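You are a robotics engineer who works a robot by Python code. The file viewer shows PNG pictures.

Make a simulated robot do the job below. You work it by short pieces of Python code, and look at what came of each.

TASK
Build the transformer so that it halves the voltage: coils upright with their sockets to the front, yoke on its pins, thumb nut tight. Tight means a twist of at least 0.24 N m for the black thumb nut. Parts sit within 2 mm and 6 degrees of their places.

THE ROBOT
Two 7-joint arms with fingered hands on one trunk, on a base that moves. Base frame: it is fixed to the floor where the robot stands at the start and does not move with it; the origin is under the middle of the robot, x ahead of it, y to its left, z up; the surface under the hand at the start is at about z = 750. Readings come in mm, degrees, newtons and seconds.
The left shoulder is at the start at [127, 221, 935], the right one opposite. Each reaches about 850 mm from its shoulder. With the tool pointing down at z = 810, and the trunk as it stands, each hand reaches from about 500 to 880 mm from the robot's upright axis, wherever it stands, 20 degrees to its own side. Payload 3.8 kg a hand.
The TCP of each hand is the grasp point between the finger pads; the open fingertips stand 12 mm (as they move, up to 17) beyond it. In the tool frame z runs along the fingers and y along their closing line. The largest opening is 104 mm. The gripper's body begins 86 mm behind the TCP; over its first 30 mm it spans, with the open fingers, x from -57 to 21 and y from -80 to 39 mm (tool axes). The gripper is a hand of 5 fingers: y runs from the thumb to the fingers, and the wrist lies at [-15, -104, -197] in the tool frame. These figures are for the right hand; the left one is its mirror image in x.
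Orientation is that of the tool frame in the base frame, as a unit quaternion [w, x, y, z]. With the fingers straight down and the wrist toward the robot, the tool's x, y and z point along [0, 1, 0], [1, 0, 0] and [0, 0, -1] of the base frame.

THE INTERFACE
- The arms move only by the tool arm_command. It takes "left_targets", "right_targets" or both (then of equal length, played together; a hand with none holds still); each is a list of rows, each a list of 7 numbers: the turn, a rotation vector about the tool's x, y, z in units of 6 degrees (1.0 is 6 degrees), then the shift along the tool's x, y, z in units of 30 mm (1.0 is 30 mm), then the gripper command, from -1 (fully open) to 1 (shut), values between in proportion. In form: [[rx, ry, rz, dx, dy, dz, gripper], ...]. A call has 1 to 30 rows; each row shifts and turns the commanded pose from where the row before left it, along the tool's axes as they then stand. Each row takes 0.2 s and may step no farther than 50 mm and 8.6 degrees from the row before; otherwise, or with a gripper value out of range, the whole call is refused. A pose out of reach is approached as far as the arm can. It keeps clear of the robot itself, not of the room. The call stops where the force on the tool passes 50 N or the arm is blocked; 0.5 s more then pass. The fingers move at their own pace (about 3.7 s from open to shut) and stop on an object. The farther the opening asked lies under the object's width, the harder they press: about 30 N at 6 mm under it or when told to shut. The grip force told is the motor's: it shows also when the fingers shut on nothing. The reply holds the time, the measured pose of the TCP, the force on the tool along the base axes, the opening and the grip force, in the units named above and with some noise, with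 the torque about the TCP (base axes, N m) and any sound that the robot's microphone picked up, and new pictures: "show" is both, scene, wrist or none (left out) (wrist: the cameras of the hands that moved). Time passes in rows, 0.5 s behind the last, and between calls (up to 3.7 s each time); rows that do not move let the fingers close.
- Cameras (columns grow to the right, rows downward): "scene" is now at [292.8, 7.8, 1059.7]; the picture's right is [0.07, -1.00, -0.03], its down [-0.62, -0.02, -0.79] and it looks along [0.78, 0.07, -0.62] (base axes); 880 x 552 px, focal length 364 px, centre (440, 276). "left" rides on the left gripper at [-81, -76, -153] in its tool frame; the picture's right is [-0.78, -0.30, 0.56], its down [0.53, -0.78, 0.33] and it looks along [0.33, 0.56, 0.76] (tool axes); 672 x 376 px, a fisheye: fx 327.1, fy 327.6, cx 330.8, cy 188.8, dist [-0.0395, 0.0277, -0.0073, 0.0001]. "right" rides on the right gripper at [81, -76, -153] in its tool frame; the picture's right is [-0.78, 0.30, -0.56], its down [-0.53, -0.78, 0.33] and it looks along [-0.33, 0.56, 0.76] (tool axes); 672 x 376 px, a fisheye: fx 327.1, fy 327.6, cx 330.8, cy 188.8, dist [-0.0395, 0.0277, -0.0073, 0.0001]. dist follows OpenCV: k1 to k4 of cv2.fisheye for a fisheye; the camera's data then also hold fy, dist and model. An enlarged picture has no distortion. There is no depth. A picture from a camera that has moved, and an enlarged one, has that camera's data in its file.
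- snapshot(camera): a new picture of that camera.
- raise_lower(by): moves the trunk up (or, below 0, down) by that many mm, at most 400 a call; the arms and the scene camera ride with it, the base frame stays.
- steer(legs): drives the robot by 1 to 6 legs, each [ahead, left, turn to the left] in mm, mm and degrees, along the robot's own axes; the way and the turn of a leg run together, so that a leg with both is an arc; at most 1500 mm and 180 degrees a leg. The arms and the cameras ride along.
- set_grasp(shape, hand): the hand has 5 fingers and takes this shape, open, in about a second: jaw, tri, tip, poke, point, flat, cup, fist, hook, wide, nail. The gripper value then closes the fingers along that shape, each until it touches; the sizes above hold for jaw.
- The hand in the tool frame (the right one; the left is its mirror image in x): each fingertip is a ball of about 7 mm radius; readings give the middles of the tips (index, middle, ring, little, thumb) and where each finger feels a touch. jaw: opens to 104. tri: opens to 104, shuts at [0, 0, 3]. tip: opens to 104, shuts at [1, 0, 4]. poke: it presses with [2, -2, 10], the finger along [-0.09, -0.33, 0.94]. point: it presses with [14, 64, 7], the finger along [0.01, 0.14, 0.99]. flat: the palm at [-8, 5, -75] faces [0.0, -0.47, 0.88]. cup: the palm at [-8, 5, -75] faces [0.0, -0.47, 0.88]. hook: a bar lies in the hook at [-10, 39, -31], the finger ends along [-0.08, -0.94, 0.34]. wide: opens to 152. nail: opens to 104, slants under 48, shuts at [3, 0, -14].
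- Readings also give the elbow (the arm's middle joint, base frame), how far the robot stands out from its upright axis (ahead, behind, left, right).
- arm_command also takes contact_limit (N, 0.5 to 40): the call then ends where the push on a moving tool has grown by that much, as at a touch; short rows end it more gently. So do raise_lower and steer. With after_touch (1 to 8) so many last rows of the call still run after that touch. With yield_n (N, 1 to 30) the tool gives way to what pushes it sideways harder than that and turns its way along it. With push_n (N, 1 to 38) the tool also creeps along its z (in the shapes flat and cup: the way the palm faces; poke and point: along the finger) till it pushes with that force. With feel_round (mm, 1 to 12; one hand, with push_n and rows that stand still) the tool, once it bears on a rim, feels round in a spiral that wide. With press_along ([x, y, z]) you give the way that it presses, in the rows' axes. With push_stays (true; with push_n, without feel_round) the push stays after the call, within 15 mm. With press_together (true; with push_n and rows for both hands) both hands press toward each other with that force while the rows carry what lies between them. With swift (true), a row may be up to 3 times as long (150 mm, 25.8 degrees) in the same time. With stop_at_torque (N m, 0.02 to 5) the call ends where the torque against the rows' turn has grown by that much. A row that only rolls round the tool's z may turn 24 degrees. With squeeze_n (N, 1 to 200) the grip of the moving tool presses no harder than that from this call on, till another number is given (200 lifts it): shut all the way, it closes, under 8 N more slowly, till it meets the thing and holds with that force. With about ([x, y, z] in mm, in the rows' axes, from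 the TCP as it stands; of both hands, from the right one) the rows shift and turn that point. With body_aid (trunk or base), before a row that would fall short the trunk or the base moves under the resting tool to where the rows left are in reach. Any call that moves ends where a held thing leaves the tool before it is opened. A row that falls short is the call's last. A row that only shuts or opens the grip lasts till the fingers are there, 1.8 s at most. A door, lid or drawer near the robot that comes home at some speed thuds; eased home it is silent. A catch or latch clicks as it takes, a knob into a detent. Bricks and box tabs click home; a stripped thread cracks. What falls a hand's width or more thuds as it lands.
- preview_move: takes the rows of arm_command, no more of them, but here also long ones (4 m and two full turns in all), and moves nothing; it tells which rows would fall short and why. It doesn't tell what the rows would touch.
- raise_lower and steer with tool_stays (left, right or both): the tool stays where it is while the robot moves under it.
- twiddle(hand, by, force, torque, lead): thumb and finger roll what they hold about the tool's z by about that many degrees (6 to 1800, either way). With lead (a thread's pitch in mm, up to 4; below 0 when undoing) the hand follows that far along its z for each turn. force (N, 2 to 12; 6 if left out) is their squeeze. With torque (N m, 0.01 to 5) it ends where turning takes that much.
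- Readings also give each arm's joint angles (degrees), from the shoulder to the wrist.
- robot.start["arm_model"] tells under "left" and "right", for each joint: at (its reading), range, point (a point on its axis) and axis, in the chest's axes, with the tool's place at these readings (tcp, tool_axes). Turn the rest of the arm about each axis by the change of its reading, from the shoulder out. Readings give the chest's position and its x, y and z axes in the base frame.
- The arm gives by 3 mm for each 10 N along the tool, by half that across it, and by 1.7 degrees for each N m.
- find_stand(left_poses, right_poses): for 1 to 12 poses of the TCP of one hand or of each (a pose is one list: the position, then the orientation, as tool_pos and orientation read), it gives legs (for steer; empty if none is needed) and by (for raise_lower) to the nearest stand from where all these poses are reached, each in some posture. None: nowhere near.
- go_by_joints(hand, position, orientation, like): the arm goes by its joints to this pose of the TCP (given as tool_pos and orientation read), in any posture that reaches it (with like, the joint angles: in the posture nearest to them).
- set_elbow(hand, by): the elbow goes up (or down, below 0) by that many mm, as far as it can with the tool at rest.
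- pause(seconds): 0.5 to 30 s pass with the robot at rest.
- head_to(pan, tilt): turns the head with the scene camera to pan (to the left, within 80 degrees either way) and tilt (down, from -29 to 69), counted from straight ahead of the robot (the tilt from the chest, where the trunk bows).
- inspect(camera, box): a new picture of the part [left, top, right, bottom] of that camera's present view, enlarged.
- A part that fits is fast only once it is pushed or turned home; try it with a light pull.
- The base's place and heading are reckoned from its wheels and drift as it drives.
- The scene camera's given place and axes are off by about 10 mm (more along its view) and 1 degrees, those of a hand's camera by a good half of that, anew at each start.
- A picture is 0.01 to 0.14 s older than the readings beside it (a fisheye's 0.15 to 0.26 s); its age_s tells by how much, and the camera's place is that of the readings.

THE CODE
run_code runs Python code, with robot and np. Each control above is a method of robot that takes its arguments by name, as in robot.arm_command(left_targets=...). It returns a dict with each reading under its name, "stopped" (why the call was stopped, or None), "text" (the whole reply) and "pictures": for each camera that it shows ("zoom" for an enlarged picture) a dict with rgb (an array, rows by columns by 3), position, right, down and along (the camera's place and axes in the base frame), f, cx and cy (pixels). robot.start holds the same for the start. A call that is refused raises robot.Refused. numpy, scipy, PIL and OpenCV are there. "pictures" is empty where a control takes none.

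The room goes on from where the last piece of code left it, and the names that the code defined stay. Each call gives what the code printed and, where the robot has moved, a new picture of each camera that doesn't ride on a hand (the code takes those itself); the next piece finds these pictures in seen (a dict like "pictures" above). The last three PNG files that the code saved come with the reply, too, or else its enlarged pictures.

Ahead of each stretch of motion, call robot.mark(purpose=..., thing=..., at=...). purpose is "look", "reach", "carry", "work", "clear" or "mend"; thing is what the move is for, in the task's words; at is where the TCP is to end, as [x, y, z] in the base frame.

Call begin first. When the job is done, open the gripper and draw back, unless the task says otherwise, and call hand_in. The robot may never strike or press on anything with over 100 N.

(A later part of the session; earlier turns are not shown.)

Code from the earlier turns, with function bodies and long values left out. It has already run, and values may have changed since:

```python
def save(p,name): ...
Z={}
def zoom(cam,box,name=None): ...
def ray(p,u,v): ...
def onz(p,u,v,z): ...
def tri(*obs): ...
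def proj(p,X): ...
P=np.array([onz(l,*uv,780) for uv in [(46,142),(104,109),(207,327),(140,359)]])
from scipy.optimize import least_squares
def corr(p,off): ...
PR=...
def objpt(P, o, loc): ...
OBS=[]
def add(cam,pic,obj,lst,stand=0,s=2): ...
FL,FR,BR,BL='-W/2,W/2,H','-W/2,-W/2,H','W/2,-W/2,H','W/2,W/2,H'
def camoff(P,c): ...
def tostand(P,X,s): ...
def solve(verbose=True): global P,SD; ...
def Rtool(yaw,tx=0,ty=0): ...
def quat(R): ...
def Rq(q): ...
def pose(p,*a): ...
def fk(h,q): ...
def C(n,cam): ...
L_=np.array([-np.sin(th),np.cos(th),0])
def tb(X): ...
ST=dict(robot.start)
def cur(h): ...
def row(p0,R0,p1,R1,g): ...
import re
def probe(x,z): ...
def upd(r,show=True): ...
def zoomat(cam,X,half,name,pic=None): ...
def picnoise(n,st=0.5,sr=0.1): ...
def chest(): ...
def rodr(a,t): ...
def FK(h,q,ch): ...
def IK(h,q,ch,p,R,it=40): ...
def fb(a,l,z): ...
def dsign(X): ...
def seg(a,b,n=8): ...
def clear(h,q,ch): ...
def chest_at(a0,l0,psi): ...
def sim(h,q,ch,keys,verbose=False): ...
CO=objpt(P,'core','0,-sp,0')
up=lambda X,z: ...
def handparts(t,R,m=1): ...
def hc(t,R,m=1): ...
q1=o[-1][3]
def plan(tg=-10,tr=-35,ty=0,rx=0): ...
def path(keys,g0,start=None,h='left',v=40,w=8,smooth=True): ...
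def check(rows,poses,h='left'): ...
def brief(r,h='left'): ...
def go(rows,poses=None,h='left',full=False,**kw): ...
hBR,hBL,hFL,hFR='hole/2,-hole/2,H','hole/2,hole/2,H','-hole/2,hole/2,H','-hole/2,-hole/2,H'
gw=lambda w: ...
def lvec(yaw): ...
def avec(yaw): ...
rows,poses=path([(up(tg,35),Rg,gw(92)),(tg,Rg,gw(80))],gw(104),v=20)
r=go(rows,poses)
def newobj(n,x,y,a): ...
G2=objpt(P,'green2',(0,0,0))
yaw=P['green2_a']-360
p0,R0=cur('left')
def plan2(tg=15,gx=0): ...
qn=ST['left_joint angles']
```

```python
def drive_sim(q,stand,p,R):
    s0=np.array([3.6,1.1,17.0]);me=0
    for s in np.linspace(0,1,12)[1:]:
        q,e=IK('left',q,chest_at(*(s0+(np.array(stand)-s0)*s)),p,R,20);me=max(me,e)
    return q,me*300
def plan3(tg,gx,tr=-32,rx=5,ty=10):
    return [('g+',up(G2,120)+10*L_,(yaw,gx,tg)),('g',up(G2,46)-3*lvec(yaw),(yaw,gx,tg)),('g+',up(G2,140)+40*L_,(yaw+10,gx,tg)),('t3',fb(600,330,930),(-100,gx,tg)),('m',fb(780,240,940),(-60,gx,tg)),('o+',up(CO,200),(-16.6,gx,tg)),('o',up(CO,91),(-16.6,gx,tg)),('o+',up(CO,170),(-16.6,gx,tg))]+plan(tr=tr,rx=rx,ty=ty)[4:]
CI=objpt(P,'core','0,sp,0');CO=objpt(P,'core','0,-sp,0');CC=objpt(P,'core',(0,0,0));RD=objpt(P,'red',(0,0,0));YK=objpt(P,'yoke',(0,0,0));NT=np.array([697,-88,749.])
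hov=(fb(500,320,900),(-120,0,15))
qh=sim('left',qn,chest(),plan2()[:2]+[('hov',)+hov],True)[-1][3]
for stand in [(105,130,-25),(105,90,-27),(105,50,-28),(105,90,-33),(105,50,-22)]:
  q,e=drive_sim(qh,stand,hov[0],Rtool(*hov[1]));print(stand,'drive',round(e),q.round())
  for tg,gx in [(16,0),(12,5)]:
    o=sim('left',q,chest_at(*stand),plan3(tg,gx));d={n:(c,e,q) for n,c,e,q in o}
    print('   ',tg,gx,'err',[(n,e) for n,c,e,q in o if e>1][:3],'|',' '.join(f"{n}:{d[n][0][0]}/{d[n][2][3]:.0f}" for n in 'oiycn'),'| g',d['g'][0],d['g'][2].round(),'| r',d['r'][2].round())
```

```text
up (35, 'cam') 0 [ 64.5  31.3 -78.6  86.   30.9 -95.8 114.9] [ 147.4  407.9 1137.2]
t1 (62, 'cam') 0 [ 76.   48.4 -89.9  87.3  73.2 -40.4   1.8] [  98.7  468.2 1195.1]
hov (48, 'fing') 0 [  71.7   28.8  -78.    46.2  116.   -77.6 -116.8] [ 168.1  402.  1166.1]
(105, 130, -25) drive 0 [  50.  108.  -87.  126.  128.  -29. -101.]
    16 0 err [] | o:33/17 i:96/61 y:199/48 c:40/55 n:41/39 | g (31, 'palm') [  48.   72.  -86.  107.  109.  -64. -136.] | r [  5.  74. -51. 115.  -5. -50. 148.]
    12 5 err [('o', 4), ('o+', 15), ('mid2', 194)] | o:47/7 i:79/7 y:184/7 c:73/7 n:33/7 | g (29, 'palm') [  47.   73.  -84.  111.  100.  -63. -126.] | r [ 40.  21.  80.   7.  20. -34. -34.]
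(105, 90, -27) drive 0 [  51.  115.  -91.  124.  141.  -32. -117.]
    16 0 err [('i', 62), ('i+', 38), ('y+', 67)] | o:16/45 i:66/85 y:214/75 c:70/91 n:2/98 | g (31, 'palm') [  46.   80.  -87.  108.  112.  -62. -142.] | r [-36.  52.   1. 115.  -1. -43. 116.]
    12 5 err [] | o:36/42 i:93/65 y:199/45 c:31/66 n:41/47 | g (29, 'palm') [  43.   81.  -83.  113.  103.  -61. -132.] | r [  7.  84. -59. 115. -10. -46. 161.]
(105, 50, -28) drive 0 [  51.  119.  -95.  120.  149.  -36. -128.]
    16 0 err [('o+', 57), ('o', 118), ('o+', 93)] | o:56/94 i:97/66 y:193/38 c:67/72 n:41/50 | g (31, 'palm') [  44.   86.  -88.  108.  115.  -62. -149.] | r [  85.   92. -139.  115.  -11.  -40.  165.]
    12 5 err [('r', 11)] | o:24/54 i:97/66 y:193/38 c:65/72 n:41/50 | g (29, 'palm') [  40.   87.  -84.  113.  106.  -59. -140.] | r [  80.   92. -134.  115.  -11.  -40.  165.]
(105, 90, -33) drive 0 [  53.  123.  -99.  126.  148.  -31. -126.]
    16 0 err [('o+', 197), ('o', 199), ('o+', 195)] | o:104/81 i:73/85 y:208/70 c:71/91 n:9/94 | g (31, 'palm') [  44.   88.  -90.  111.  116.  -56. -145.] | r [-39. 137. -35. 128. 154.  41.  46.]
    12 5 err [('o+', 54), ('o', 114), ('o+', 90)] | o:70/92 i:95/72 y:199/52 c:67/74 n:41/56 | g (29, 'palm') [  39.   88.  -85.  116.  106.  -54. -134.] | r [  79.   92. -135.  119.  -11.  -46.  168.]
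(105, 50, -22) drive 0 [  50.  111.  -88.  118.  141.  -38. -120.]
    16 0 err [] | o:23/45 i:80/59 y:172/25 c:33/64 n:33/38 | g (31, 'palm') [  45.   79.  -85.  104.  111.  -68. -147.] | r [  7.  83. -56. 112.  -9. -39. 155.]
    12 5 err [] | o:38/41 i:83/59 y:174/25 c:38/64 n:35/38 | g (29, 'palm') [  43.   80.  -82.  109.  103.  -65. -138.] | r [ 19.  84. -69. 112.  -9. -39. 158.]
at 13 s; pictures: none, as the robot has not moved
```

```python
ry=P['red_a']
o=sim('left',qn,chest(),[('up',[545,185,870],(80,0,-15)),('r+',up(RD,125)+15*lvec(ry),(ry,0,-35)),('r',up(RD,46),(ry,0,-35)),('r+',fb(620,320,900),(ry,0,-35))],True);qh=o[-1][3]
def plan4(tg,gx,ty=0):
    return [('m',fb(740,250,920),(0,0,-35)),('i+',up(CI,175),(-16.6,0,-35)),('i',up(CI,91),(-16.6,0,-35)),('i+',up(CI,170)+20*L_,(-20,0,-15)),('m',fb(680,310,920),(-80,0,5)),('m',fb(520,320,900),(-140,0,15)),
    ('g+',up(G2,120)+10*L_,(yaw,gx,tg)),('g',up(G2,46)-3*lvec(yaw),(yaw,gx,tg)),('g+',up(G2,140)+40*L_,(yaw+10,gx,tg)),('t3',fb(640,330,930),(-100,gx,tg)),('m',fb(780,240,940),(-60,gx,tg)),('o+',up(CO,200),(-16.6,gx,tg)),('o',up(CO,91),(-16.6,gx,tg)),('o+',up(CO,190),(-16.6,gx,tg))]+plan(ty=ty)[12:]
for stand in [(100,130,-33),(100,130,-38),(90,130,-43),(90,160,-43),(70,150,-48)]:
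  q,e=drive_sim(qh,stand,fb(620,320,900),Rtool(ry,0,-35));print(stand,'drive',round(e),q.round())
  q=sim('left',q1,chest_at(*stand),[('m',fb(740,250,1000),(0,0,-35))])[0][3]
  for tg,gx in [(16,0)]:
    o=sim('left',q,chest_at(*stand),plan4(tg,gx));d={n:(c,e,q) for n,c,e,q in o}
    print('   ',tg,gx,'err',[(n,e) for n,c,e,q in o if e>1][:3],'|',' '.join(f"{n}:{d[n][0][0]}/{d[n][2][3]:.0f}" for n in 'ioycn'),'| g',d['g'][0],d['g'][2].round(),'| i',d['i'][2].round(),'| o',d['o'][2].round())
```

```text
up (49, 'cam') 0 [ 58.6  29.3 -77.   84.4  25.4 -99.6 137.9] [ 141.   396.3 1112.1]
r+ (48, 'thumb') 0 [ 64.   32.2 -84.2  68.8  39.8 -28.5  89.5] [ 142.4  410.6 1133.8]
r (32, 'cam') 0 [ 58.9  20.9 -85.9  49.4  38.  -18.   88.6] [ 162.7  359.8 1101.2]
r+ (54, 'cam') 0 [ 71.   31.9 -89.4  61.4  57.3 -24.9  76.6] [ 155.2  412.8 1160.2]
(100, 130, -33) drive 0 [ 42. 106. -91. 132.  -8. -49. 168.]
    16 0 err [] | i:82/73 o:50/44 y:208/37 c:73/72 n:41/51 | g (31, 'palm') [  80.   80. -126.  111.  119.  -53. -141.] | i [ 62.  63. -93.  73.  47. -11.  92.] | o [ 74.  23. -98.  44.  45. -64.  70.]
(100, 130, -38) drive 0 [  60.  113. -111.  134.  -11.  -47.  167.]
    16 0 err [] | i:84/78 o:63/54 y:208/44 c:73/78 n:41/58 | g (31, 'palm') [  92.   87. -141.  113.  119.  -50. -142.] | i [ 59.  70. -92.  78.  33. -10. 108.] | o [  79.   32. -109.   54.   51.  -63.   77.]
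(90, 130, -43) drive 0 [  72.  122. -123.  133.  -12.  -44.  162.]
    16 0 err [] | i:85/79 o:63/59 y:208/43 c:43/80 n:41/61 | g (31, 'palm') [  94.   95. -142.  114.  117.  -52. -143.] | i [ 57.  76. -92.  79.  22.  -8. 122.] | o [  76.   41. -103.   59.   47.  -65.   77.]
(90, 160, -43) drive 0 [  66.  116. -117.  135.  -10.  -51.  166.]
    16 0 err [] | i:86/79 o:61/51 y:208/48 c:64/77 n:41/59 | g (31, 'palm') [  91.   89. -139.  114.  119.  -48. -140.] | i [ 59.  73. -93.  79.  24. -11. 120.] | o [  77.   34. -104.   51.   50.  -65.   76.]
(70, 150, -48) drive 0 [  71.  124. -122.  132.  -11.  -45.  165.]
    16 0 err [('y+', 11), ('y', 63), ('y+', 34)] | i:86/77 o:58/55 y:175/72 c:72/78 n:41/57 | g (31, 'palm') [  95.   99. -143.  113.  118.  -52. -143.] | i [ 55.  79. -92.  77.  17.  -7. 130.] | o [ 73.  43. -96.  55.  45. -65.  74.]
at 13 s; pictures: none, as the robot has not moved
```

```python
Rr=Rtool(ry,0,-35)
tr=up(RD,47)-3*lvec(ry)-1*avec(ry)
robot.mark(purpose='mend',thing='600-turn coil',at=(up(tr,70)+10*lvec(ry)).tolist())
p0,R0=cur('left')
rows,poses=path([(p0+[4,10,60],R0,gw(90)),([585,165,885],Rtool(60,0,-25),gw(95)),(up(tr,70)+10*lvec(ry),Rr,gw(95))],gw(80),v=30)
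check(rows,poses)
r=go(rows,poses)
print(clear('left',ST['left_joint angles'],chest()))
Z['l5']=robot.snapshot(camera='left')['pictures']['left'];save(Z['l5'],'l5.png')
p=zoomat('left',up(RD,45),90,'lr5',Z['l5'])
```

```text
13 rows; sign clearance (40, 'cam') q [ 65.  30. -86.  67.  39. -27.  92.] | every row is in reach
left fingertips at the last pose, as now bent (base frame): [[701.0, 96.0, 865.0], [696.0, 109.0, 855.0], [693.0, 124.0, 849.0], [686.0, 145.0, 853.0], [609.0, 72.0, 863.0]]
t 16.4 stopped None pos [655.2, 87.5, 864.9] F [-0.8, -0.6, 0.7] M [0.02, -0.01, -0.01] w 94.8 gf 0.1 q [64.9, 30.8, -86.8, 67.2, 38.5, -27.3, 92.7] elbow [258.5, 342.9, 1132.4]
{'upper': 426.1975840452031, 'fore': 135.66384603987802, 'wrist': 120.73854118021436, 'flange': 86.3726222889961, 'cam': 61.3674676321738, 'palm': 84.95989360509738, 'thumb': 57.40656347986071, 'fing': 157.32776043049552}
at 16 s; pictures: scene, l5.png, lr5.png
```

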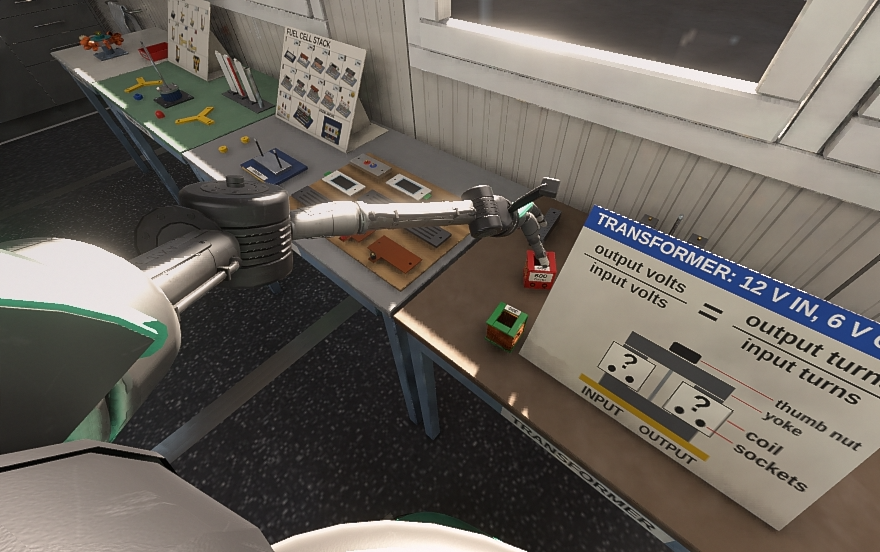

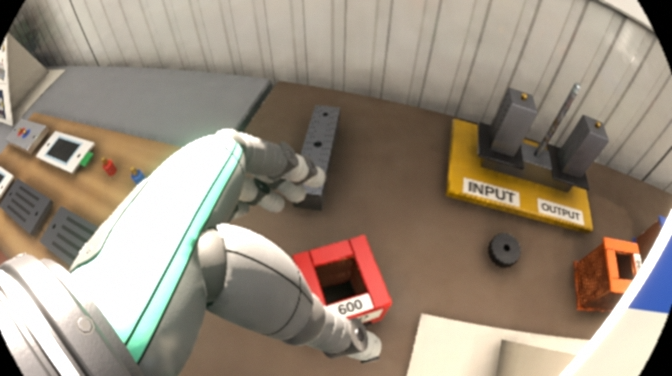

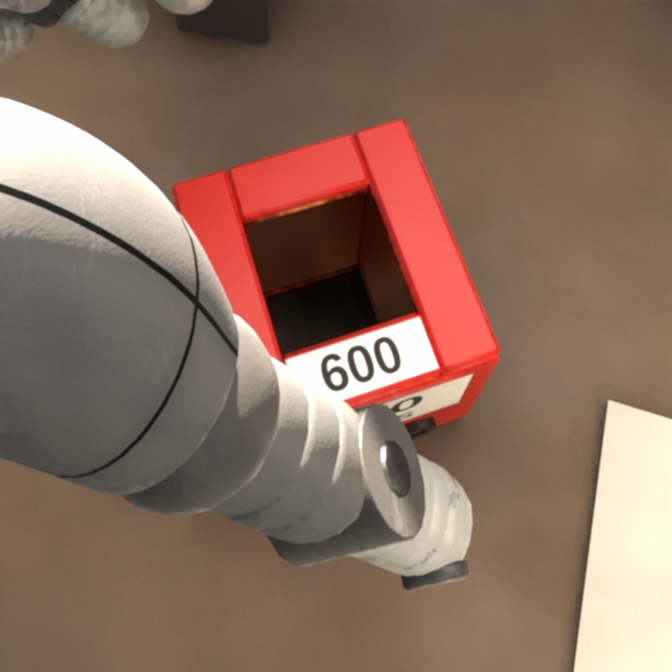

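```python
from PIL import ImageDraw
print(proj(C('lr5','left'),[objpt(P,'red',c) for c in (BL,BR,FR,hBL,hBR,hFR)]))
p=zoom('left',[450,80,612,235],'lc5')
p=zoom('left',[472,218,538,284],'ln5')
p=zoom('left',[270,100,370,215],'ly5')
```

```text
[[174.8 197.4]
 [404.2 129.3]
 [501.9 361.9]
 [244.9 232.7]
 [371.9 193.7]
 [420.9 321.2]]
at 16 s; pictures: lc5.png, ln5.png, ly5.png
```

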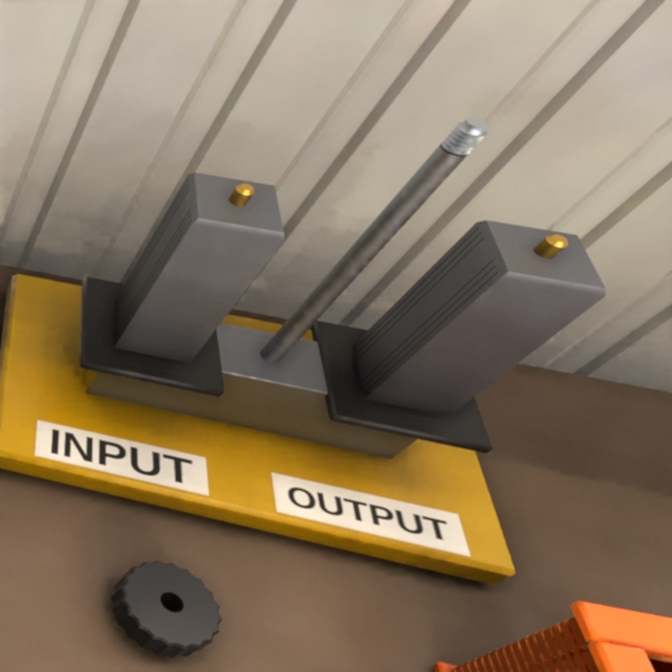

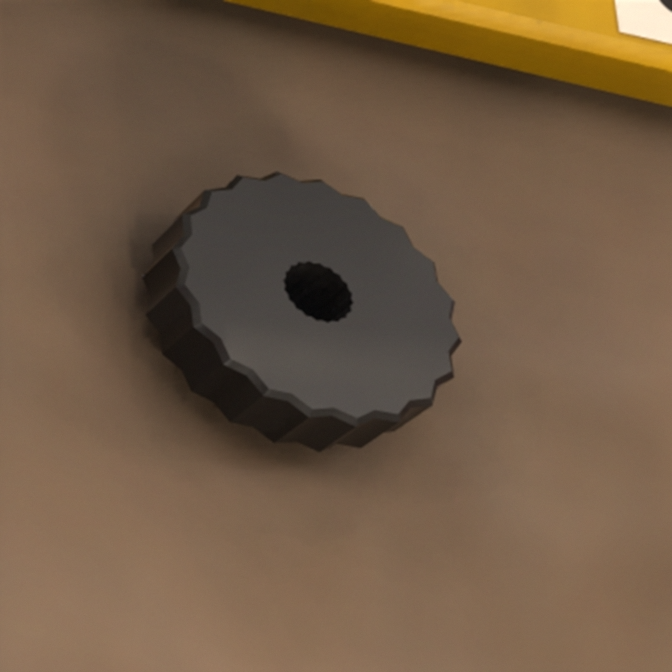

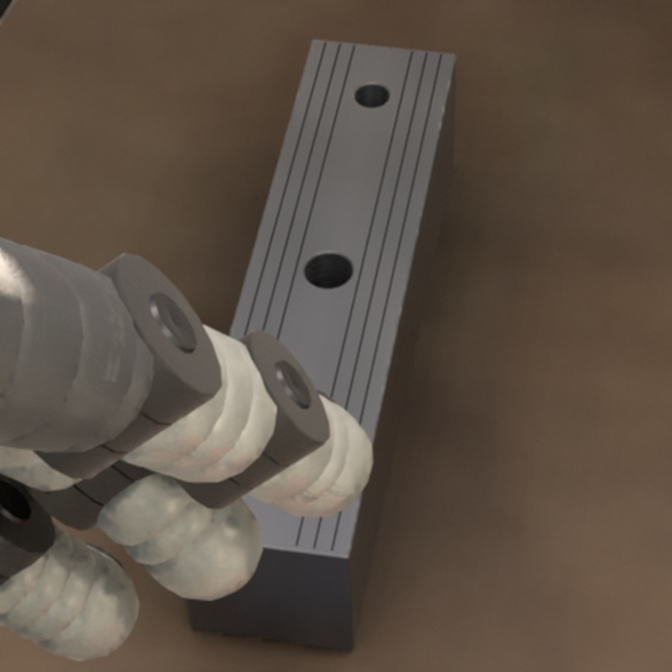

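```python
GRP={}
def grp(g,pics,st=0.6,sr=0.12):
    for i in range(6): PR[f'@{g}.{i}']=(0,st if i<3 else sr)
    for n in pics: GRP[n]=g
def picoff(Q,cam,pic):
    off=camoff(Q,cam);g=GRP.get(pic)
    if g and f'@{g}.0' in Q: off=off+np.array([Q[f'@{g}.{i}'] for i in range(6)])
    return off
def C(n,cam): return corr(Z[n],picoff(P,cam,n))
def solve(verbose=True,only=None):
    global P,SD
    names=list(PR);x0=np.array([PR[n][0] for n in names],float);sg=np.array([PR[n][1] for n in names],float)
    xi=np.array([P.get(n,PR[n][0]) for n in names])
    gs={}
    for i,o in enumerate(OBS): gs.setdefault(o[:4],[]).append(i)
    G_=[(k,compile('['+','.join('('+OBS[i][4]+')' for i in ix)+']','l','eval'),np.array([OBS[i][5] for i in ix],float),np.array([OBS[i][6] for i in ix],float)[:,None],ix) for k,ix in gs.items()]
    def res(x,parts=False):
        Q=dict(zip(names,x));out=np.zeros((len(OBS),2))
        for (cam,pic,st,obj),c,uv,s,ix in G_:
            X=np.array(eval(c,{},Q),float)@rodr([0,0,1],np.radians(Q[obj+'_a'])).T+[Q[obj+'_x'],Q[obj+'_y'],Q['zt']]
            out[ix]=(proj(corr(Z[pic],picoff(Q,cam,pic)),tostand(Q,X,st))-uv)/s
        if parts: return out
        return np.concatenate([np.ravel(out),(x-x0)/sg])
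    r=least_squares(res,xi,loss='soft_l1',f_scale=2,x_scale=sg,max_nfev=25)
    P=dict(zip(names,r.x));SD=dict(zip(names,np.sqrt(np.diag(np.linalg.inv(r.jac.T@r.jac)))))
    e=res(r.x,True)
    if verbose:
        print(', '.join(f'{n}={P[n]:.2f}({SD[n]:.1f})' for n in names if n[0]!='@'))
    print('rms',np.sqrt((e**2).mean()))
    for o,ee in zip(OBS,e):
        if np.abs(ee).max()>2.2: print(o,ee*o[-1])
grp('L0',['lg0','lr0','lc0']);grp('L3',['lg3','lr3']);grp('L5',['lr5','lc5','ln5','ly5']);grp('R0',['rc0']);grp('R1',['rc1']);grp('S0',['g0','r0']);grp('S1',['wall1']);grp('S2',['g2','r2','g4'])
newobj('nut',697,-88,0);PR['nH']=(12,5)
add('left','lr5','red',[(BL,(172,185)),(BR,(404,118)),(FR,(500,351)),(hBL,(242,221)),(hBR,(370,182)),(hFR,(418,313)),('hole/2,-hole/2,0',(359,268))],s=2)
add('left','lc5','core',[('0,sp,zpin',(245,189)),('0,-sp,zpin',(558,241)),('0,0,zstud',(475,125)),('-leg/2,sp+leg/2,zleg',(197,219)),('-leg/2,sp-leg/2,zleg',(285,233)),('leg/2,sp-leg/2,zleg',(274,186)),('leg/2,sp+leg/2,zleg',(193,172)),
 ('-leg/2,-sp+leg/2,zleg',(507,272)),('-leg/2,-sp-leg/2,zleg',(606,291)),('leg/2,-sp-leg/2,zleg',(577,236)),('leg/2,-sp+leg/2,zleg',(484,220)),
 ('-sh/2,sp+sh/2,zsh',(81,363)),('-sh/2,sp-sh/2,zsh',(223,390)),('sh/2,sp+sh/2,zsh',(84,276)),('-sh/2,-sp+sh/2,zsh',(333,414)),('-sh/2,-sp-sh/2,zsh',(492,447)),('sh/2,-sp+sh/2,zsh',(315,321)),
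 ('-leg/2,sp+leg/2,zsh',(116,348)),('-leg/2,sp-leg/2,zsh',(190,362)),('-leg/2,-sp+leg/2,zsh',(366,398)),('-leg/2,-sp-leg/2,zsh',(448,414)),('-pf,-pl,zp',(515,572)),('pb,pl,zp',(15,273))],s=1.5)
add('left','lc5','nut',[('0,0,nH',(172,602))],s=1.5);add('left','ln5','nut',[('0,0,nH',(319,291))],s=3);add('right','rc1','nut',[('0,0,nH',(205.5,364.5))],s=1.5)
add('left','ly5','yoke',[('0,0,yH',(328,270)),('0,sp,yH',(372,95)),('yW/2,-yL/2,yH',(349,557)),('yW/2,yL/2,yH',(456,54)),('-yW/2,yL/2,yH',(313,39)),('yW/2,-yL/2,0',(353,651))],s=2)
solve()
RD=objpt(P,'red',(0,0,0));print(RD,[np.array([P[f'@{g}.{i}'] for i in range(6)]) for g in ['L0','L3','L5']])
```

```text
zt=749.07(2.1), W=57.15(0.3), H=58.76(0.5), hole=30.86(0.2), sp=47.95(0.2), leg=28.55(0.2), zleg=111.13(1.2), zsh=45.44(1.3), sh=54.41(0.3), zpin=116.67(1.2), zstud=149.69(1.2), yL=125.62(0.8), yW=29.31(0.4), yH=29.81(0.6), pl=98.94(0.5), pf=59.19(0.6), pb=58.55(0.9), zp=13.83(1.5), green_x=535.71(0.8), green_y=167.81(0.9), green_a=87.86(0.3), red_x=658.46(0.9), red_y=80.07(0.9), red_a=17.86(0.3), yoke_x=815.54(1.3), yoke_y=101.92(1.1), yoke_a=-98.63(0.2), core_x=795.80(1.4), core_y=-147.44(1.4), core_a=-16.57(0.2), scene0=-2.43(1.9), scene1=6.40(2.1), scene2=-1.75(1.7), scene3=-0.60(0.1), scene4=-0.42(0.2), scene5=0.76(0.2), left0=-1.31(1.0), left1=-1.16(1.3), left2=6.39(1.5), left3=-0.21(0.1), left4=0.59(0.2), left5=0.17(0.2), right0=-2.36(2.2), right1=-2.43(2.3), right2=-3.36(2.2), right3=0.25(0.2), right4=0.42(0.2), right5=-0.06(0.2), green2_x=489.56(1.0), green2_y=100.79(1.0), green2_a=169.75(0.6), nut_x=697.51(1.3), nut_y=-87.20(1.4), nut_a=0.00(15.0), nH=15.38(1.8)
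rms 0.5875677979799437
('left', 'lg3', 0, 'green', '-W/2,-W/2,H', (500, 341), 2.5) [-6.2 -3.7]
[658.5  80.1 749.1] [array([ 0. , -0. ,  0.1, -0. ,  0. , -0.1]), array([-0.3, -0.5, -0.5,  0.1,  0.1,  0.1]), array([ 0.3,  0.6,  0.4, -0.1, -0.1,  0. ])]
at 16 s; pictures: none, as the robot has not moved
```

```python
ry=P['red_a'];Rr=Rtool(ry,0,-35)
tr=up(RD,46.5)-3*lvec(ry)-1*avec(ry)
robot.mark(purpose='reach',thing='600-turn coil',at=tr.tolist())
rows,poses=path([(up(tr,30)+3*lvec(ry),Rr,gw(90)),(tr,Rr,gw(80))],gw(95),v=16)
check(rows,poses)
r=go(rows,poses)
print(clear('left',ST['left_joint angles'],chest()))
p=zoomat('left',up(RD,45),100,'lr6')
print(proj(C('lr6','left'),[objpt(P,'red',c) for c in (BL,BR,FR,hBL,hBR,hFR)]))
```

```text
6 rows; sign clearance (29, 'cam') q [ 60.  21. -88.  50.  37. -18.  92.] | every row is in reach
left fingertips at the last pose, as now bent (base frame): [[712.0, 88.0, 796.0], [706.0, 101.0, 786.0], [702.0, 116.0, 780.0], [695.0, 138.0, 786.0], [604.0, 59.0, 793.0]]
t 18.8 stopped None pos [658.4, 77.8, 796.7] F [-0.6, -0.3, 0.2] M [-0.01, -0.02, 0.0] w 77.7 gf 0.0 q [59.5, 21.1, -86.6, 50.2, 37.2, -18.5, 90.2] elbow [259.8, 300.5, 1101.7]
{'upper': 381.5139991257467, 'fore': 105.47152495412325, 'wrist': 87.02105099558962, 'flange': 74.11442483950194, 'cam': 30.485431646353703, 'palm': 80.36688584092273, 'thumb': 74.9854762345255, 'fing': 180.0170383460122}
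[[153.8 185. ]
 [435.7 110.4]
 [553.9 375.6]
 [237.1 224.7]
 [394.8 181.2]
 [452.5 327.3]]
at 19 s; pictures: scene, lr6.png
```

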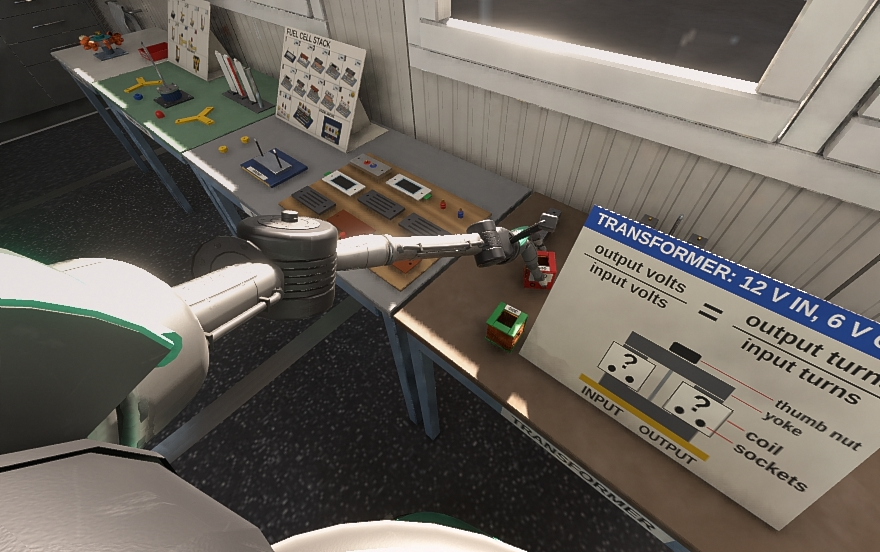

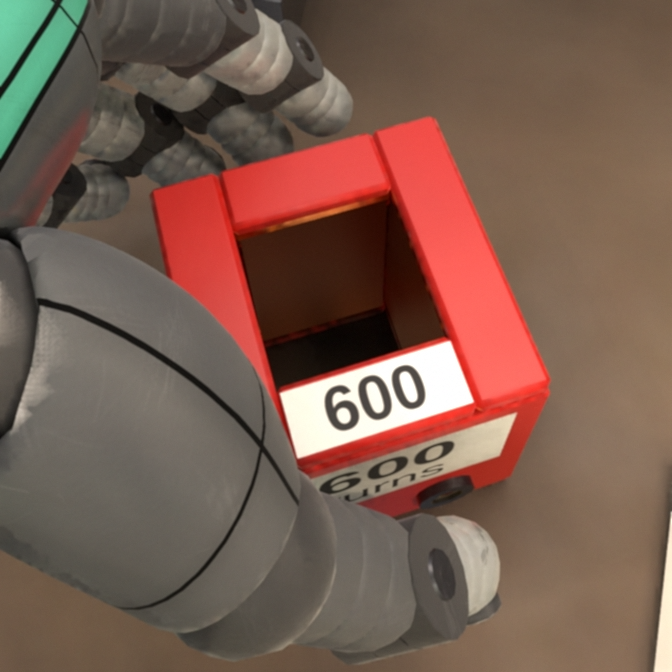

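```python
still=lambda g,n=1:[[0,0,0,0,0,0,float(g)] for _ in range(n)]
r=go(still(gw(46)),squeeze_n=25,full=True)
p=zoomat('left',up(RD,45),100,'lr7')
```

```text
time: 20.3
left_tool_pos: [658.4, 77.5, 796.2]
left_orientation: [0.244, 0.561, 0.771, -0.177]
left_contact_force: [-0.5, -1.1, 0.4]
left_mean force: [-0.36, -0.03, -0.17]
left_moment: [-0.01, -0.09, 0.0]
left_gripper_width: 45.8
left_finger_force: 10.6
left_shape: jaw
left_fingertips: [[-6.8, 31.6, 3.7], [11.6, 31.8, 3.5], [27.9, 32.3, 0.2], [43.0, 28.2, -11.7], [0.8, -33.0, 3.5]]
left_touch: [[-6.3, 26.8, 5.0], [11.0, 27.1, 4.5], [28.1, 27.9, 0.0], -, [0.3, -28.9, 2.8]]
left_joint angles: [59.4, 20.9, -86.5, 50.0, 37.0, -18.3, 90.3]
left_elbow: [260.4, 296.1, 1103.0]
right_tool_pos: [493.4, -225.9, 1378.4]
right_orientation: [0.001, 0.708, 0.707, 0.001]
right_contact_force: [-0.7, -0.1, 0.2]
right_mean force: [-0.05, 0.13, 0.12]
right_moment: [0.01, 0.0, -0.02]
right_gripper_width: 103.7
right_finger_force: 0.2
right_shape: jaw
right_fingertips: [[5.3, 57.7, 2.2], [-11.3, 59.0, 4.2], [-28.0, 59.3, 0.0], [-42.4, 56.4, -19.0], [-0.4, -59.0, 2.3]]
right_joint angles: [113.8, 45.9, -62.1, 88.3, -101.9, 105.7, -142.0]
right_elbow: [227.1, -413.1, 1349.6]
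left joints allow a turn about the tool's z of: [40.0, -50.0]
trunk travel left (down, up): [-329.0, 128.0]
robot x, y, heading: [3.8, 0.0, 0.2]
stands out: [716.0, 316.0, 365.0, 490.0]
chest position: [-16.8, -0.3, 1257.4]
chest axes: [[0.999, 0.0, -0.045], [0.0, 1.0, 0.0001], [0.045, -0.0001, 0.999]]
head pan, tilt: [24.9, 45.9]
at 20 s; pictures: scene, lr7.png
```

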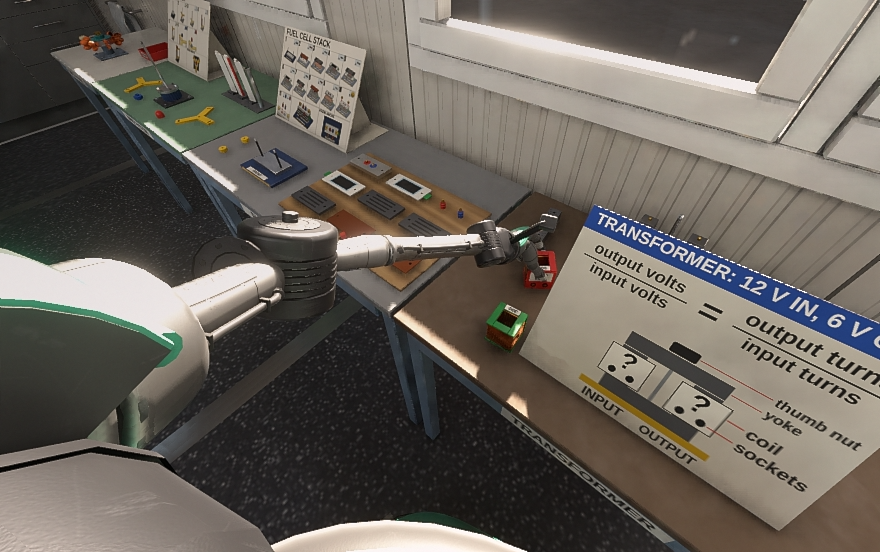

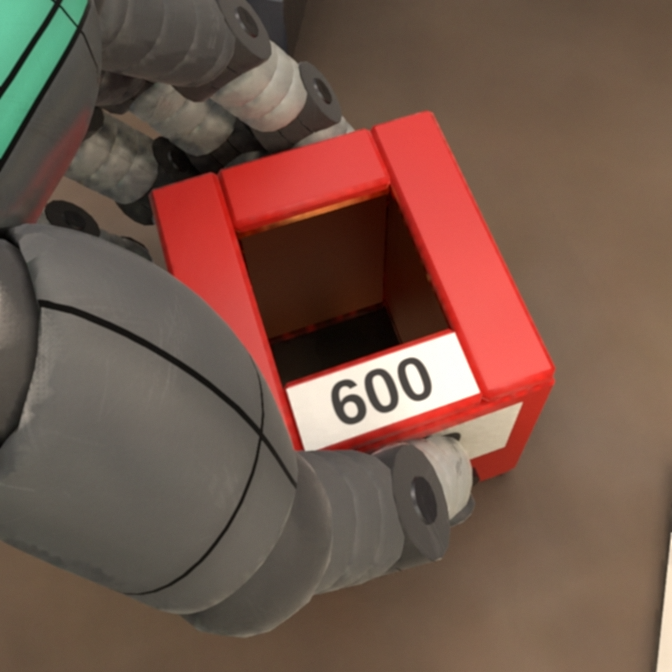

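```python
b=C('base1','right')
for uv in [(95,341),(165,346),(250,240),(260,242)]:
    o_,d_=ray(b,*uv);print(uv,o_-d_*o_[1]/d_[1])
print('side bar',[ (lambda o_,d_: o_+d_*(105-o_[1])/d_[1])(*ray(b,*uv)) for uv in [(205,230),(125,302),(85,337)]])
p0,R0=cur('left')
rows,poses=path([(p0+[0,0,35]+4*lvec(ry),R0,gw(41)),(p0+[0,0,100]+60*lvec(ry),Rtool(22,0,-35),gw(41)),([514,420,945],Rtool(36,0,-35),gw(41))],gw(41),v=32)
check(rows,poses)
```

```text
(95, 341) [162.    0.  897.8]
(165, 346) [ 44.8   0.  600.1]
(250, 240) [167.5   0.  636.1]
(260, 242) [144.2   0.  552.3]
side bar [array([ 99.8, 105. , 388. ]), array([ 24., 105., 449.]), array([ -3.7, 105. , 477.1])]
15 rows; sign clearance (35, 'cam') q [ 60.  87. -83. 101.  51. -20.  89.] | every row is in reach
left fingertips at the last pose, as now bent (base frame): [[544.0, 434.0, 945.0], [536.0, 445.0, 935.0], [527.0, 458.0, 929.0], [512.0, 471.0, 930.0], [488.0, 400.0, 943.0]]
at 20 s; pictures: scene
```

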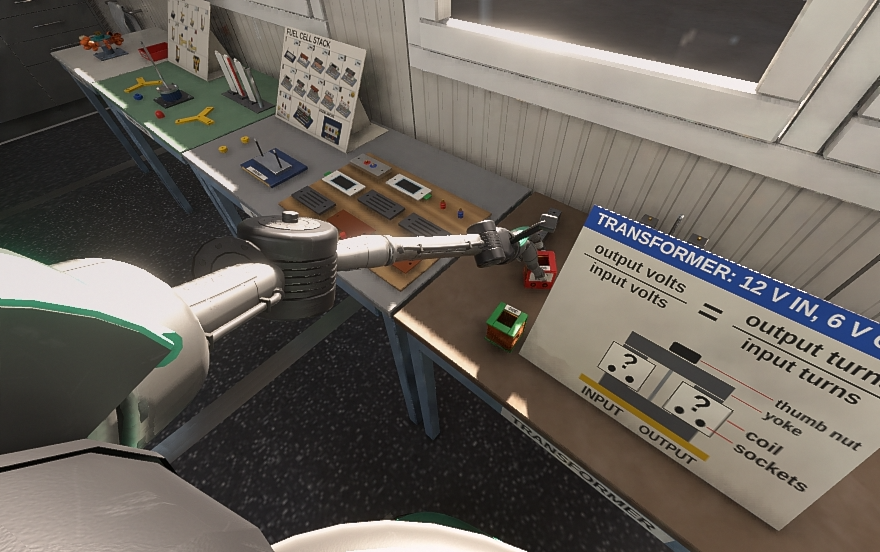

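```python
robot.mark(purpose='carry',thing='600-turn coil',at=up(CI,92).tolist())
r=go(still(gw(41))+rows,poses,squeeze_n=25,full=True)
p=zoomat('left',cur('left')[0],100,'lr8')
```

```text
time: 24.0
left_tool_pos: [515.3, 423.0, 944.8]
left_orientation: [0.268, 0.434, 0.849, -0.137]
left_contact_force: [-0.1, -0.7, -3.3]
left_moment: [-0.03, -0.04, 0.0]
left_gripper_width: 44.7
left_finger_force: 19.4
left_shape: jaw
left_fingertips: [[-5.8, 30.6, 4.5], [11.6, 31.8, 3.5], [28.2, 32.0, 1.4], [42.6, 26.0, -11.8], [-0.9, -34.1, 3.3]]
left_touch: [[-5.3, 25.9, 4.0], [11.0, 27.9, 3.9], [27.5, 26.6, 1.2], -, [0.1, -29.0, 3.0]]
left_joint angles: [58.4, 87.2, -81.2, 100.9, 51.7, -19.8, 88.4]
left_elbow: [59.2, 510.7, 1236.7]
right_tool_pos: [494.4, -224.3, 1379.7]
right_orientation: [0.001, 0.708, 0.707, 0.001]
right_contact_force: [0.0, -0.4, -1.1]
right_moment: [0.02, 0.0, 0.0]
right_gripper_width: 103.7
right_finger_force: 0.1
right_shape: jaw
right_fingertips: [[5.3, 57.7, 2.2], [-11.3, 59.0, 4.2], [-28.0, 59.3, 0.0], [-42.4, 56.4, -19.0], [-0.4, -59.0, 2.3]]
right_joint angles: [113.6, 46.0, -62.2, 88.5, -101.9, 105.5, -141.9]
right_elbow: [223.9, -414.3, 1350.7]
left joints allow a turn about the tool's z of: [10.0, -160.0]
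trunk travel left (down, up): [-329.0, 128.0]
robot x, y, heading: [3.8, 0.0, 0.2]
stands out: [570.0, 316.0, 569.0, 490.0]
chest position: [-17.6, 1.3, 1258.2]
chest axes: [[0.999, -0.0001, -0.0445], [0.0, 1.0, -0.0004], [0.0445, 0.0004, 0.999]]
head pan, tilt: [24.9, 45.9]
at 24 s; pictures: scene, lr8.png
```

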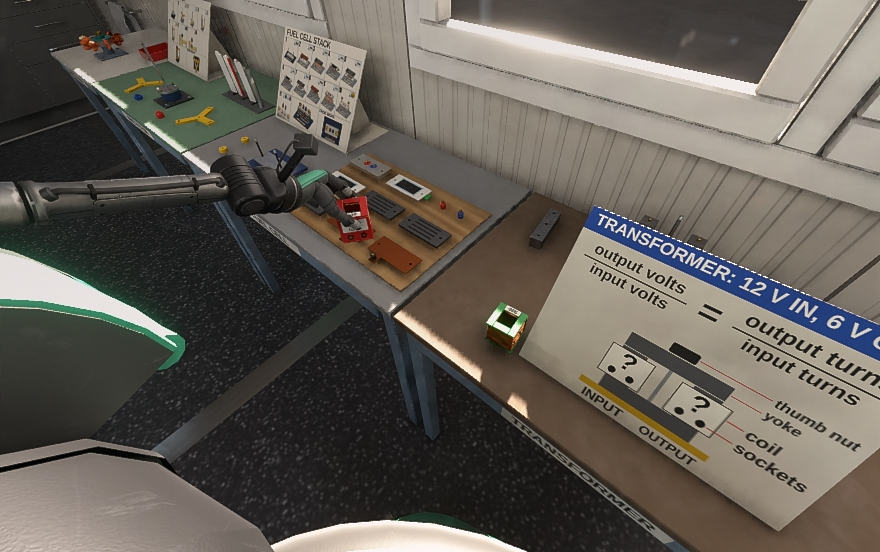

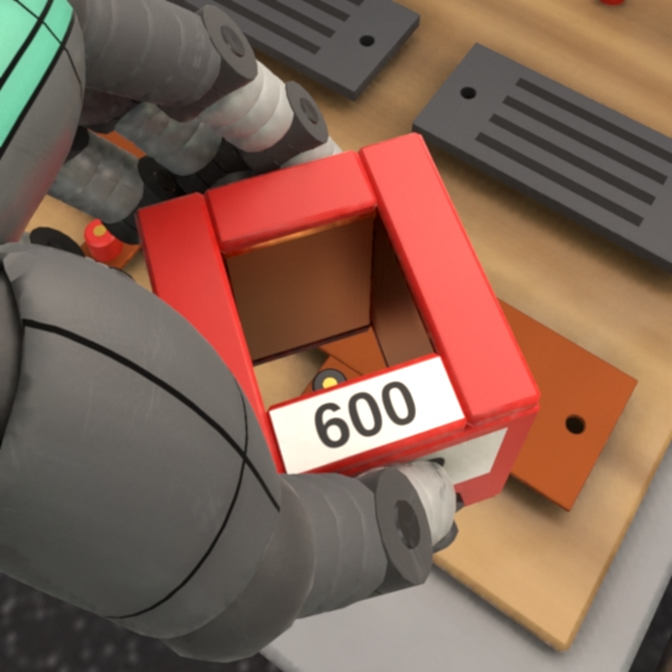

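```python
leg=[76,148.5,-53];ok=True
for s in np.linspace(0.2,1.06,6):
    t_=np.radians(leg[2]*s);d=rodr([0,0,1],t_/2)@np.array([leg[0],leg[1],0])*s*np.sinc(t_/2/np.pi)
    Rz=rodr([0,0,1],t_);cp,cR=chest();b0=np.array([3.8,0,0]);ch=(b0+d+Rz@(cp-b0),Rz@cR)
    c=clear('left',ST['left_joint angles'],ch);k=min(c,key=c.get);print(tb(b0+d),tb(FK('left',ST['left_joint angles'],ch)[0]),k,round(c[k]));ok&=c[k]>50
if ok:
    r=upd(robot.steer(legs=[leg]))
    Z['s9']=r['pictures']['scene']
    Z['l9']=robot.snapshot(camera='left')['pictures']['left'];save(Z['l9'],'l9.png')
```

```text
[12.6 33.2  0. ] [473.4 508.6 944.1] thumb 276
[24.9 59.1  0. ] [555.3 455.5 944.1] thumb 218
[41.2 82.7  0. ] [627.6 390.1 944.1] thumb 163
[ 61.  103.4   0. ] [688.7 314.  944.1] thumb 123
[ 83.8 120.7   0. ] [737.  229.2 944.1] thumb 109
[109.1 134.2   0. ] [771.2 137.8 944.1] wrist 88
time: 26.8
left_tool_pos: [773.3, -75.8, 944.1]
left_orientation: [0.178, 0.772, 0.56, -0.244]
left_contact_force: [-0.7, 1.0, -3.5]
left_moment: [-0.03, -0.02, -0.01]
left_gripper_width: 44.7
left_finger_force: 19.6
left_shape: jaw
left_fingertips: [[-5.8, 30.6, 4.5], [11.6, 31.8, 3.5], [28.2, 32.0, 1.4], [42.6, 26.0, -11.8], [1.3, -34.1, 2.9]]
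left_touch: [[-5.2, 26.3, 3.9], [10.8, 26.9, 3.3], [28.1, 26.8, 1.7], -, [1.1, -29.6, 2.5]]
left_joint angles: [58.3, 87.1, -81.2, 100.7, 51.5, -19.9, 88.5]
left_elbow: [578.0, 342.8, 1235.2]
right_tool_pos: [236.2, -438.6, 1379.5]
right_orientation: [0.002, 0.951, 0.309, 0.0]
right_contact_force: [-0.3, 0.2, -0.2]
right_moment: [0.0, -0.04, -0.03]
right_gripper_width: 103.7
right_finger_force: 0.0
right_shape: jaw
right_fingertips: [[5.3, 57.7, 2.2], [-11.3, 59.0, 4.2], [-28.0, 59.3, 0.0], [-42.4, 56.4, -19.0], [-0.4, -59.0, 2.3]]
right_joint angles: [113.6, 46.0, -62.2, 88.5, -101.9, 105.5, -141.9]
right_elbow: [-71.9, -332.8, 1347.5]
trunk travel left (down, up): [-330.0, 127.0]
robot x, y, heading: [127.3, 90.3, -53.9]
stands out: [569.0, 384.0, 569.0, 490.0]
chest position: [118.7, 106.0, 1257.9]
chest axes: [[0.5875, -0.808, -0.044], [0.8088, 0.588, -0.0001], [0.0259, -0.0355, 0.999]]
head pan, tilt: [24.9, 45.9]
at 27 s; pictures: scene, l9.png
```

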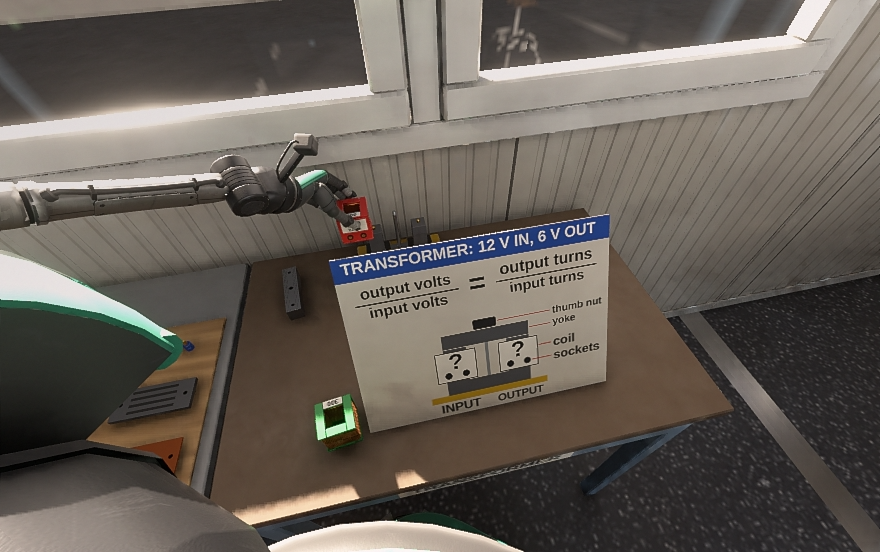

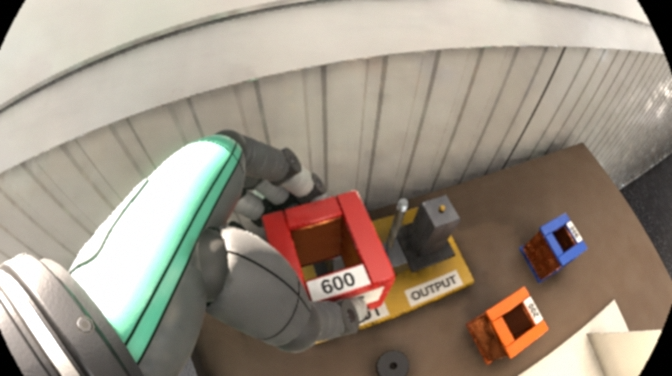

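```python
p=zoom('left',[255,165,475,376],'lc9')
p=zoom('scene',[315,175,462,267],'sc9')
p=zoom('scene',[240,250,400,460],'sg9')
```

```text
at 27 s; pictures: lc9.png, sc9.png, sg9.png
```

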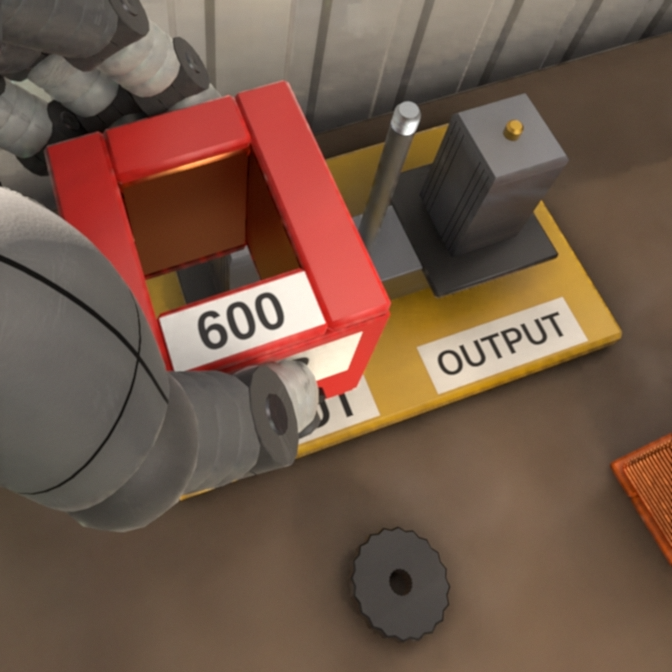

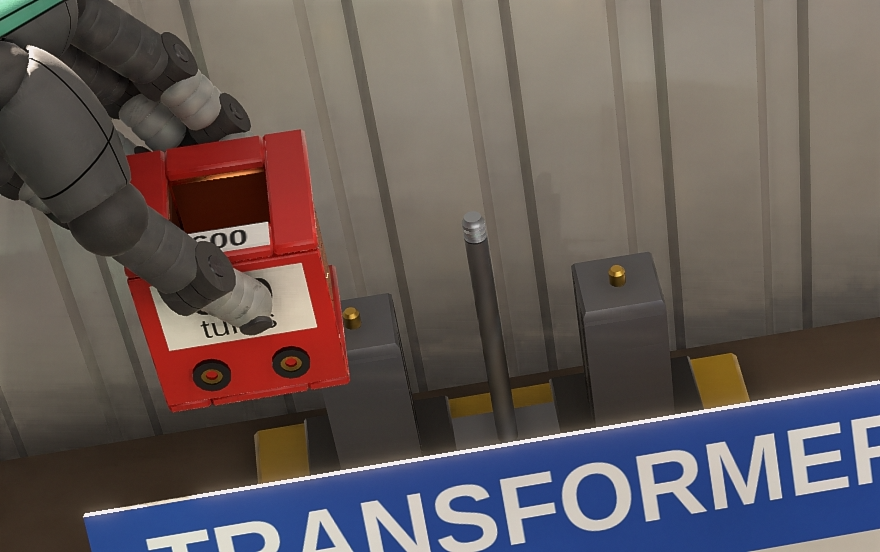

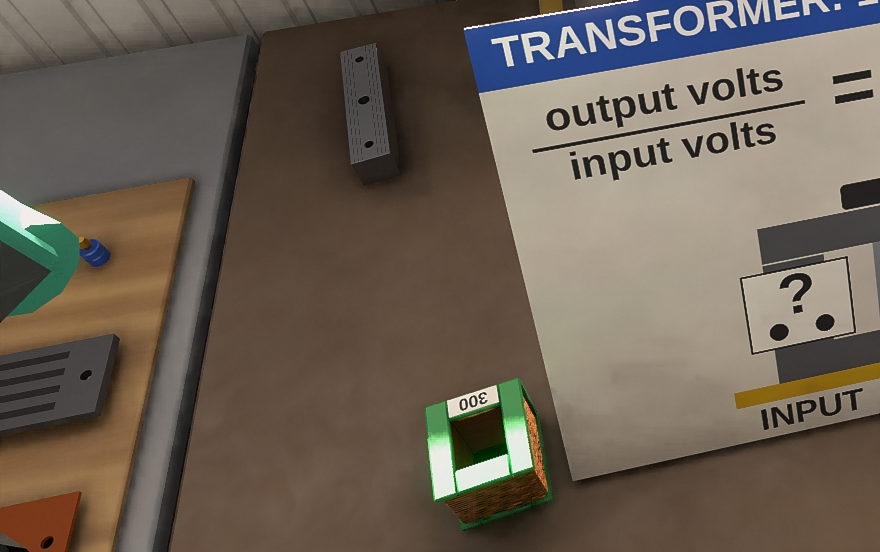

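```python
def objT(Q,o):
    R=rodr([0,0,1],np.radians(Q[o+'_a']))
    if o+'_z' in Q:
        return np.array([Q[o+'_x'],Q[o+'_y'],Q[o+'_z']]),R@rodr([0,1,0],np.radians(Q[o+'_p']))@rodr([1,0,0],np.radians(Q[o+'_r']))
    return np.array([Q[o+'_x'],Q[o+'_y'],Q['zt']]),R
def objpt(Q,o,loc):
    t,R=objT(Q,o);return t+R@np.array(eval(loc,{},Q) if isinstance(loc,str) else loc,float)
def held(n,X,a,st=5):
    newobj(n,X[0],X[1],a);PR[n+'_z']=(X[2],20);PR[n+'_p']=(0,st);PR[n+'_r']=(0,st)
def solve(show=None):
    global P,SD
    names=list(PR);x0=np.array([PR[n][0] for n in names],float);sg=np.array([PR[n][1] for n in names],float)
    xi=np.array([P.get(n,PR[n][0]) for n in names])
    gs={}
    for i,o in enumerate(OBS): gs.setdefault(o[:4],[]).append(i)
    G_=[(k,compile('['+','.join('('+OBS[i][4]+')' for i in ix)+']','l','eval'),np.array([OBS[i][5] for i in ix],float),np.array([OBS[i][6] for i in ix],float)[:,None],ix) for k,ix in gs.items()]
    def res(x,parts=False):
        Q=dict(zip(names,x));out=np.zeros((len(OBS),2))
        for (cam,pic,st,obj),c,uv,s,ix in G_:
            t,R=objT(Q,obj);X=np.array(eval(c,{},Q),float)@R.T+t
            out[ix]=(proj(corr(Z[pic],picoff(Q,cam,pic)),tostand(Q,X,st))-uv)/s
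        if parts: return out
        return np.concatenate([np.ravel(out),(x-x0)/sg])
    r=least_squares(res,xi,loss='soft_l1',f_scale=2,x_scale=sg,max_nfev=12,ftol=1e-4)
    P=dict(zip(names,r.x));SD=dict(zip(names,np.sqrt(np.diag(np.linalg.inv(r.jac.T@r.jac)))))
    e=res(r.x,True)
    if show is not None: print(', '.join(f'{n}={P[n]:.2f}({SD[n]:.1f})' for n in names if re.match(show,n)))
    print('rms',np.sqrt((e**2).mean()))
    for o,ee in zip(OBS,e):
        if np.abs(ee).max()>2.6: print(o,ee*o[-1])
PR['s1_x']=(0,20);PR['s1_y']=(0,20);PR['s1_a']=(0,2)
grp('L9',['lc9']);grp('S9',['sc9','sg9'])
held('h9',[773,-73,898],-18)
add('left','lc9','core',[('0,-sp,zpin',(515,126)),('0,0,zstud',(407,112)),('-leg/2,-sp+leg/2,zleg',(497,180)),('-leg/2,-sp-leg/2,zleg',(568,159)),('leg/2,-sp-leg/2,zleg',(526,93)),('leg/2,-sp+leg/2,zleg',(457,111)),('-sh/2,-sp+sh/2,zsh',(438,293)),('-sh/2,-sp-sh/2,zsh',(558,254)),('-pf,-pl,zp',(623,335)),('-leg/2,-sp+leg/2,zsh',(452,256))],stand=1,s=1.5)
add('left','lc9','nut',[('0,0,nH',(401,582))],stand=1,s=1.5)
add('left','lc9','h9',[(BL,(46,146)),(BR,(286,79)),(FR,(392,306)),(hBL,(118,180)),(hBR,(252,143)),(hFR,(304,268)),(hFL,(159,317)),('hole/2,-hole/2,0',(247,246)),('-W/2,-W/2,0',(356,388))],s=2)
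add('scene','sc9','h9',[(BR,(303,129)),(FR,(320,246)),('-W/2,-W/2,0',(350,384)),('-W/2,W/2,0',(171,412)),(hBL,(168,180)),(hBR,(267,167))],s=2)
add('scene','sc9','core',[('0,-sp,zpin',(617,270)),('0,sp,zpin',(351,312)),('0,0,zstud',(473,218)),('-leg/2,-sp+leg/2,zleg',(583,312)),('-leg/2,-sp-leg/2,zleg',(665,300)),('leg/2,-sp-leg/2,zleg',(651,251)),('leg/2,-sp+leg/2,zleg',(571,264)),('leg/2,sp-leg/2,zleg',(391,292)),('-leg/2,sp-leg/2,zleg',(398,342))],stand=1,s=1.5)
add('scene','sg9','yoke',[('0,-sp,yH',(369,144)),('0,0,yH',(364,100)),('0,sp,yH',(359.5,59))],stand=1,s=1.2)
add('scene','sg9','green2',[(FR,(425,407)),(FL,(519,379)),(BL,(533,468)),(BR,(433,499))],stand=1,s=1.5)
solve('s1_|h9|left|scene|z|W|H|hole|leg|sp')
def W1(o,loc=(0,0,0)): return tostand(P,objpt(P,o,loc),1)
print(W1('core','0,sp,zleg'),P['core_a']+P['s1_a'])
p0,R0=cur('left');t,R=objT(P,'h9');print(R0.T@(t-p0),R.T@(p0-t))
```

```text
zt=750.21(2.0), W=57.21(0.2), H=58.25(0.5), hole=30.86(0.2), sp=47.90(0.2), leg=28.67(0.2), zleg=111.00(1.0), zsh=45.38(1.1), zpin=116.50(1.0), zstud=149.34(1.0), zp=13.76(1.3), scene0=-2.42(1.7), scene1=6.13(2.0), scene2=-1.97(1.6), scene3=-0.57(0.1), scene4=-0.33(0.2), scene5=0.89(0.1), left0=-1.57(1.0), left1=-0.70(1.2), left2=5.89(1.4), left3=-0.05(0.1), left4=0.66(0.1), left5=0.23(0.2), s1_x=-2.69(1.3), s1_y=-10.99(1.2), s1_a=-1.12(0.1), h9_x=773.74(1.2), h9_y=-74.44(1.2), h9_a=-17.36(0.4), h9_z=896.27(1.9), h9_p=-0.50(0.4), h9_r=0.12(0.4)
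rms 0.6240696612808091
[ 804.2 -115.2  861.2] -17.85142031509234
[28.7 -0.1 38.3] [ 0.4 -1.3 47.8]
at 27 s; pictures: none, as the robot has not moved
```

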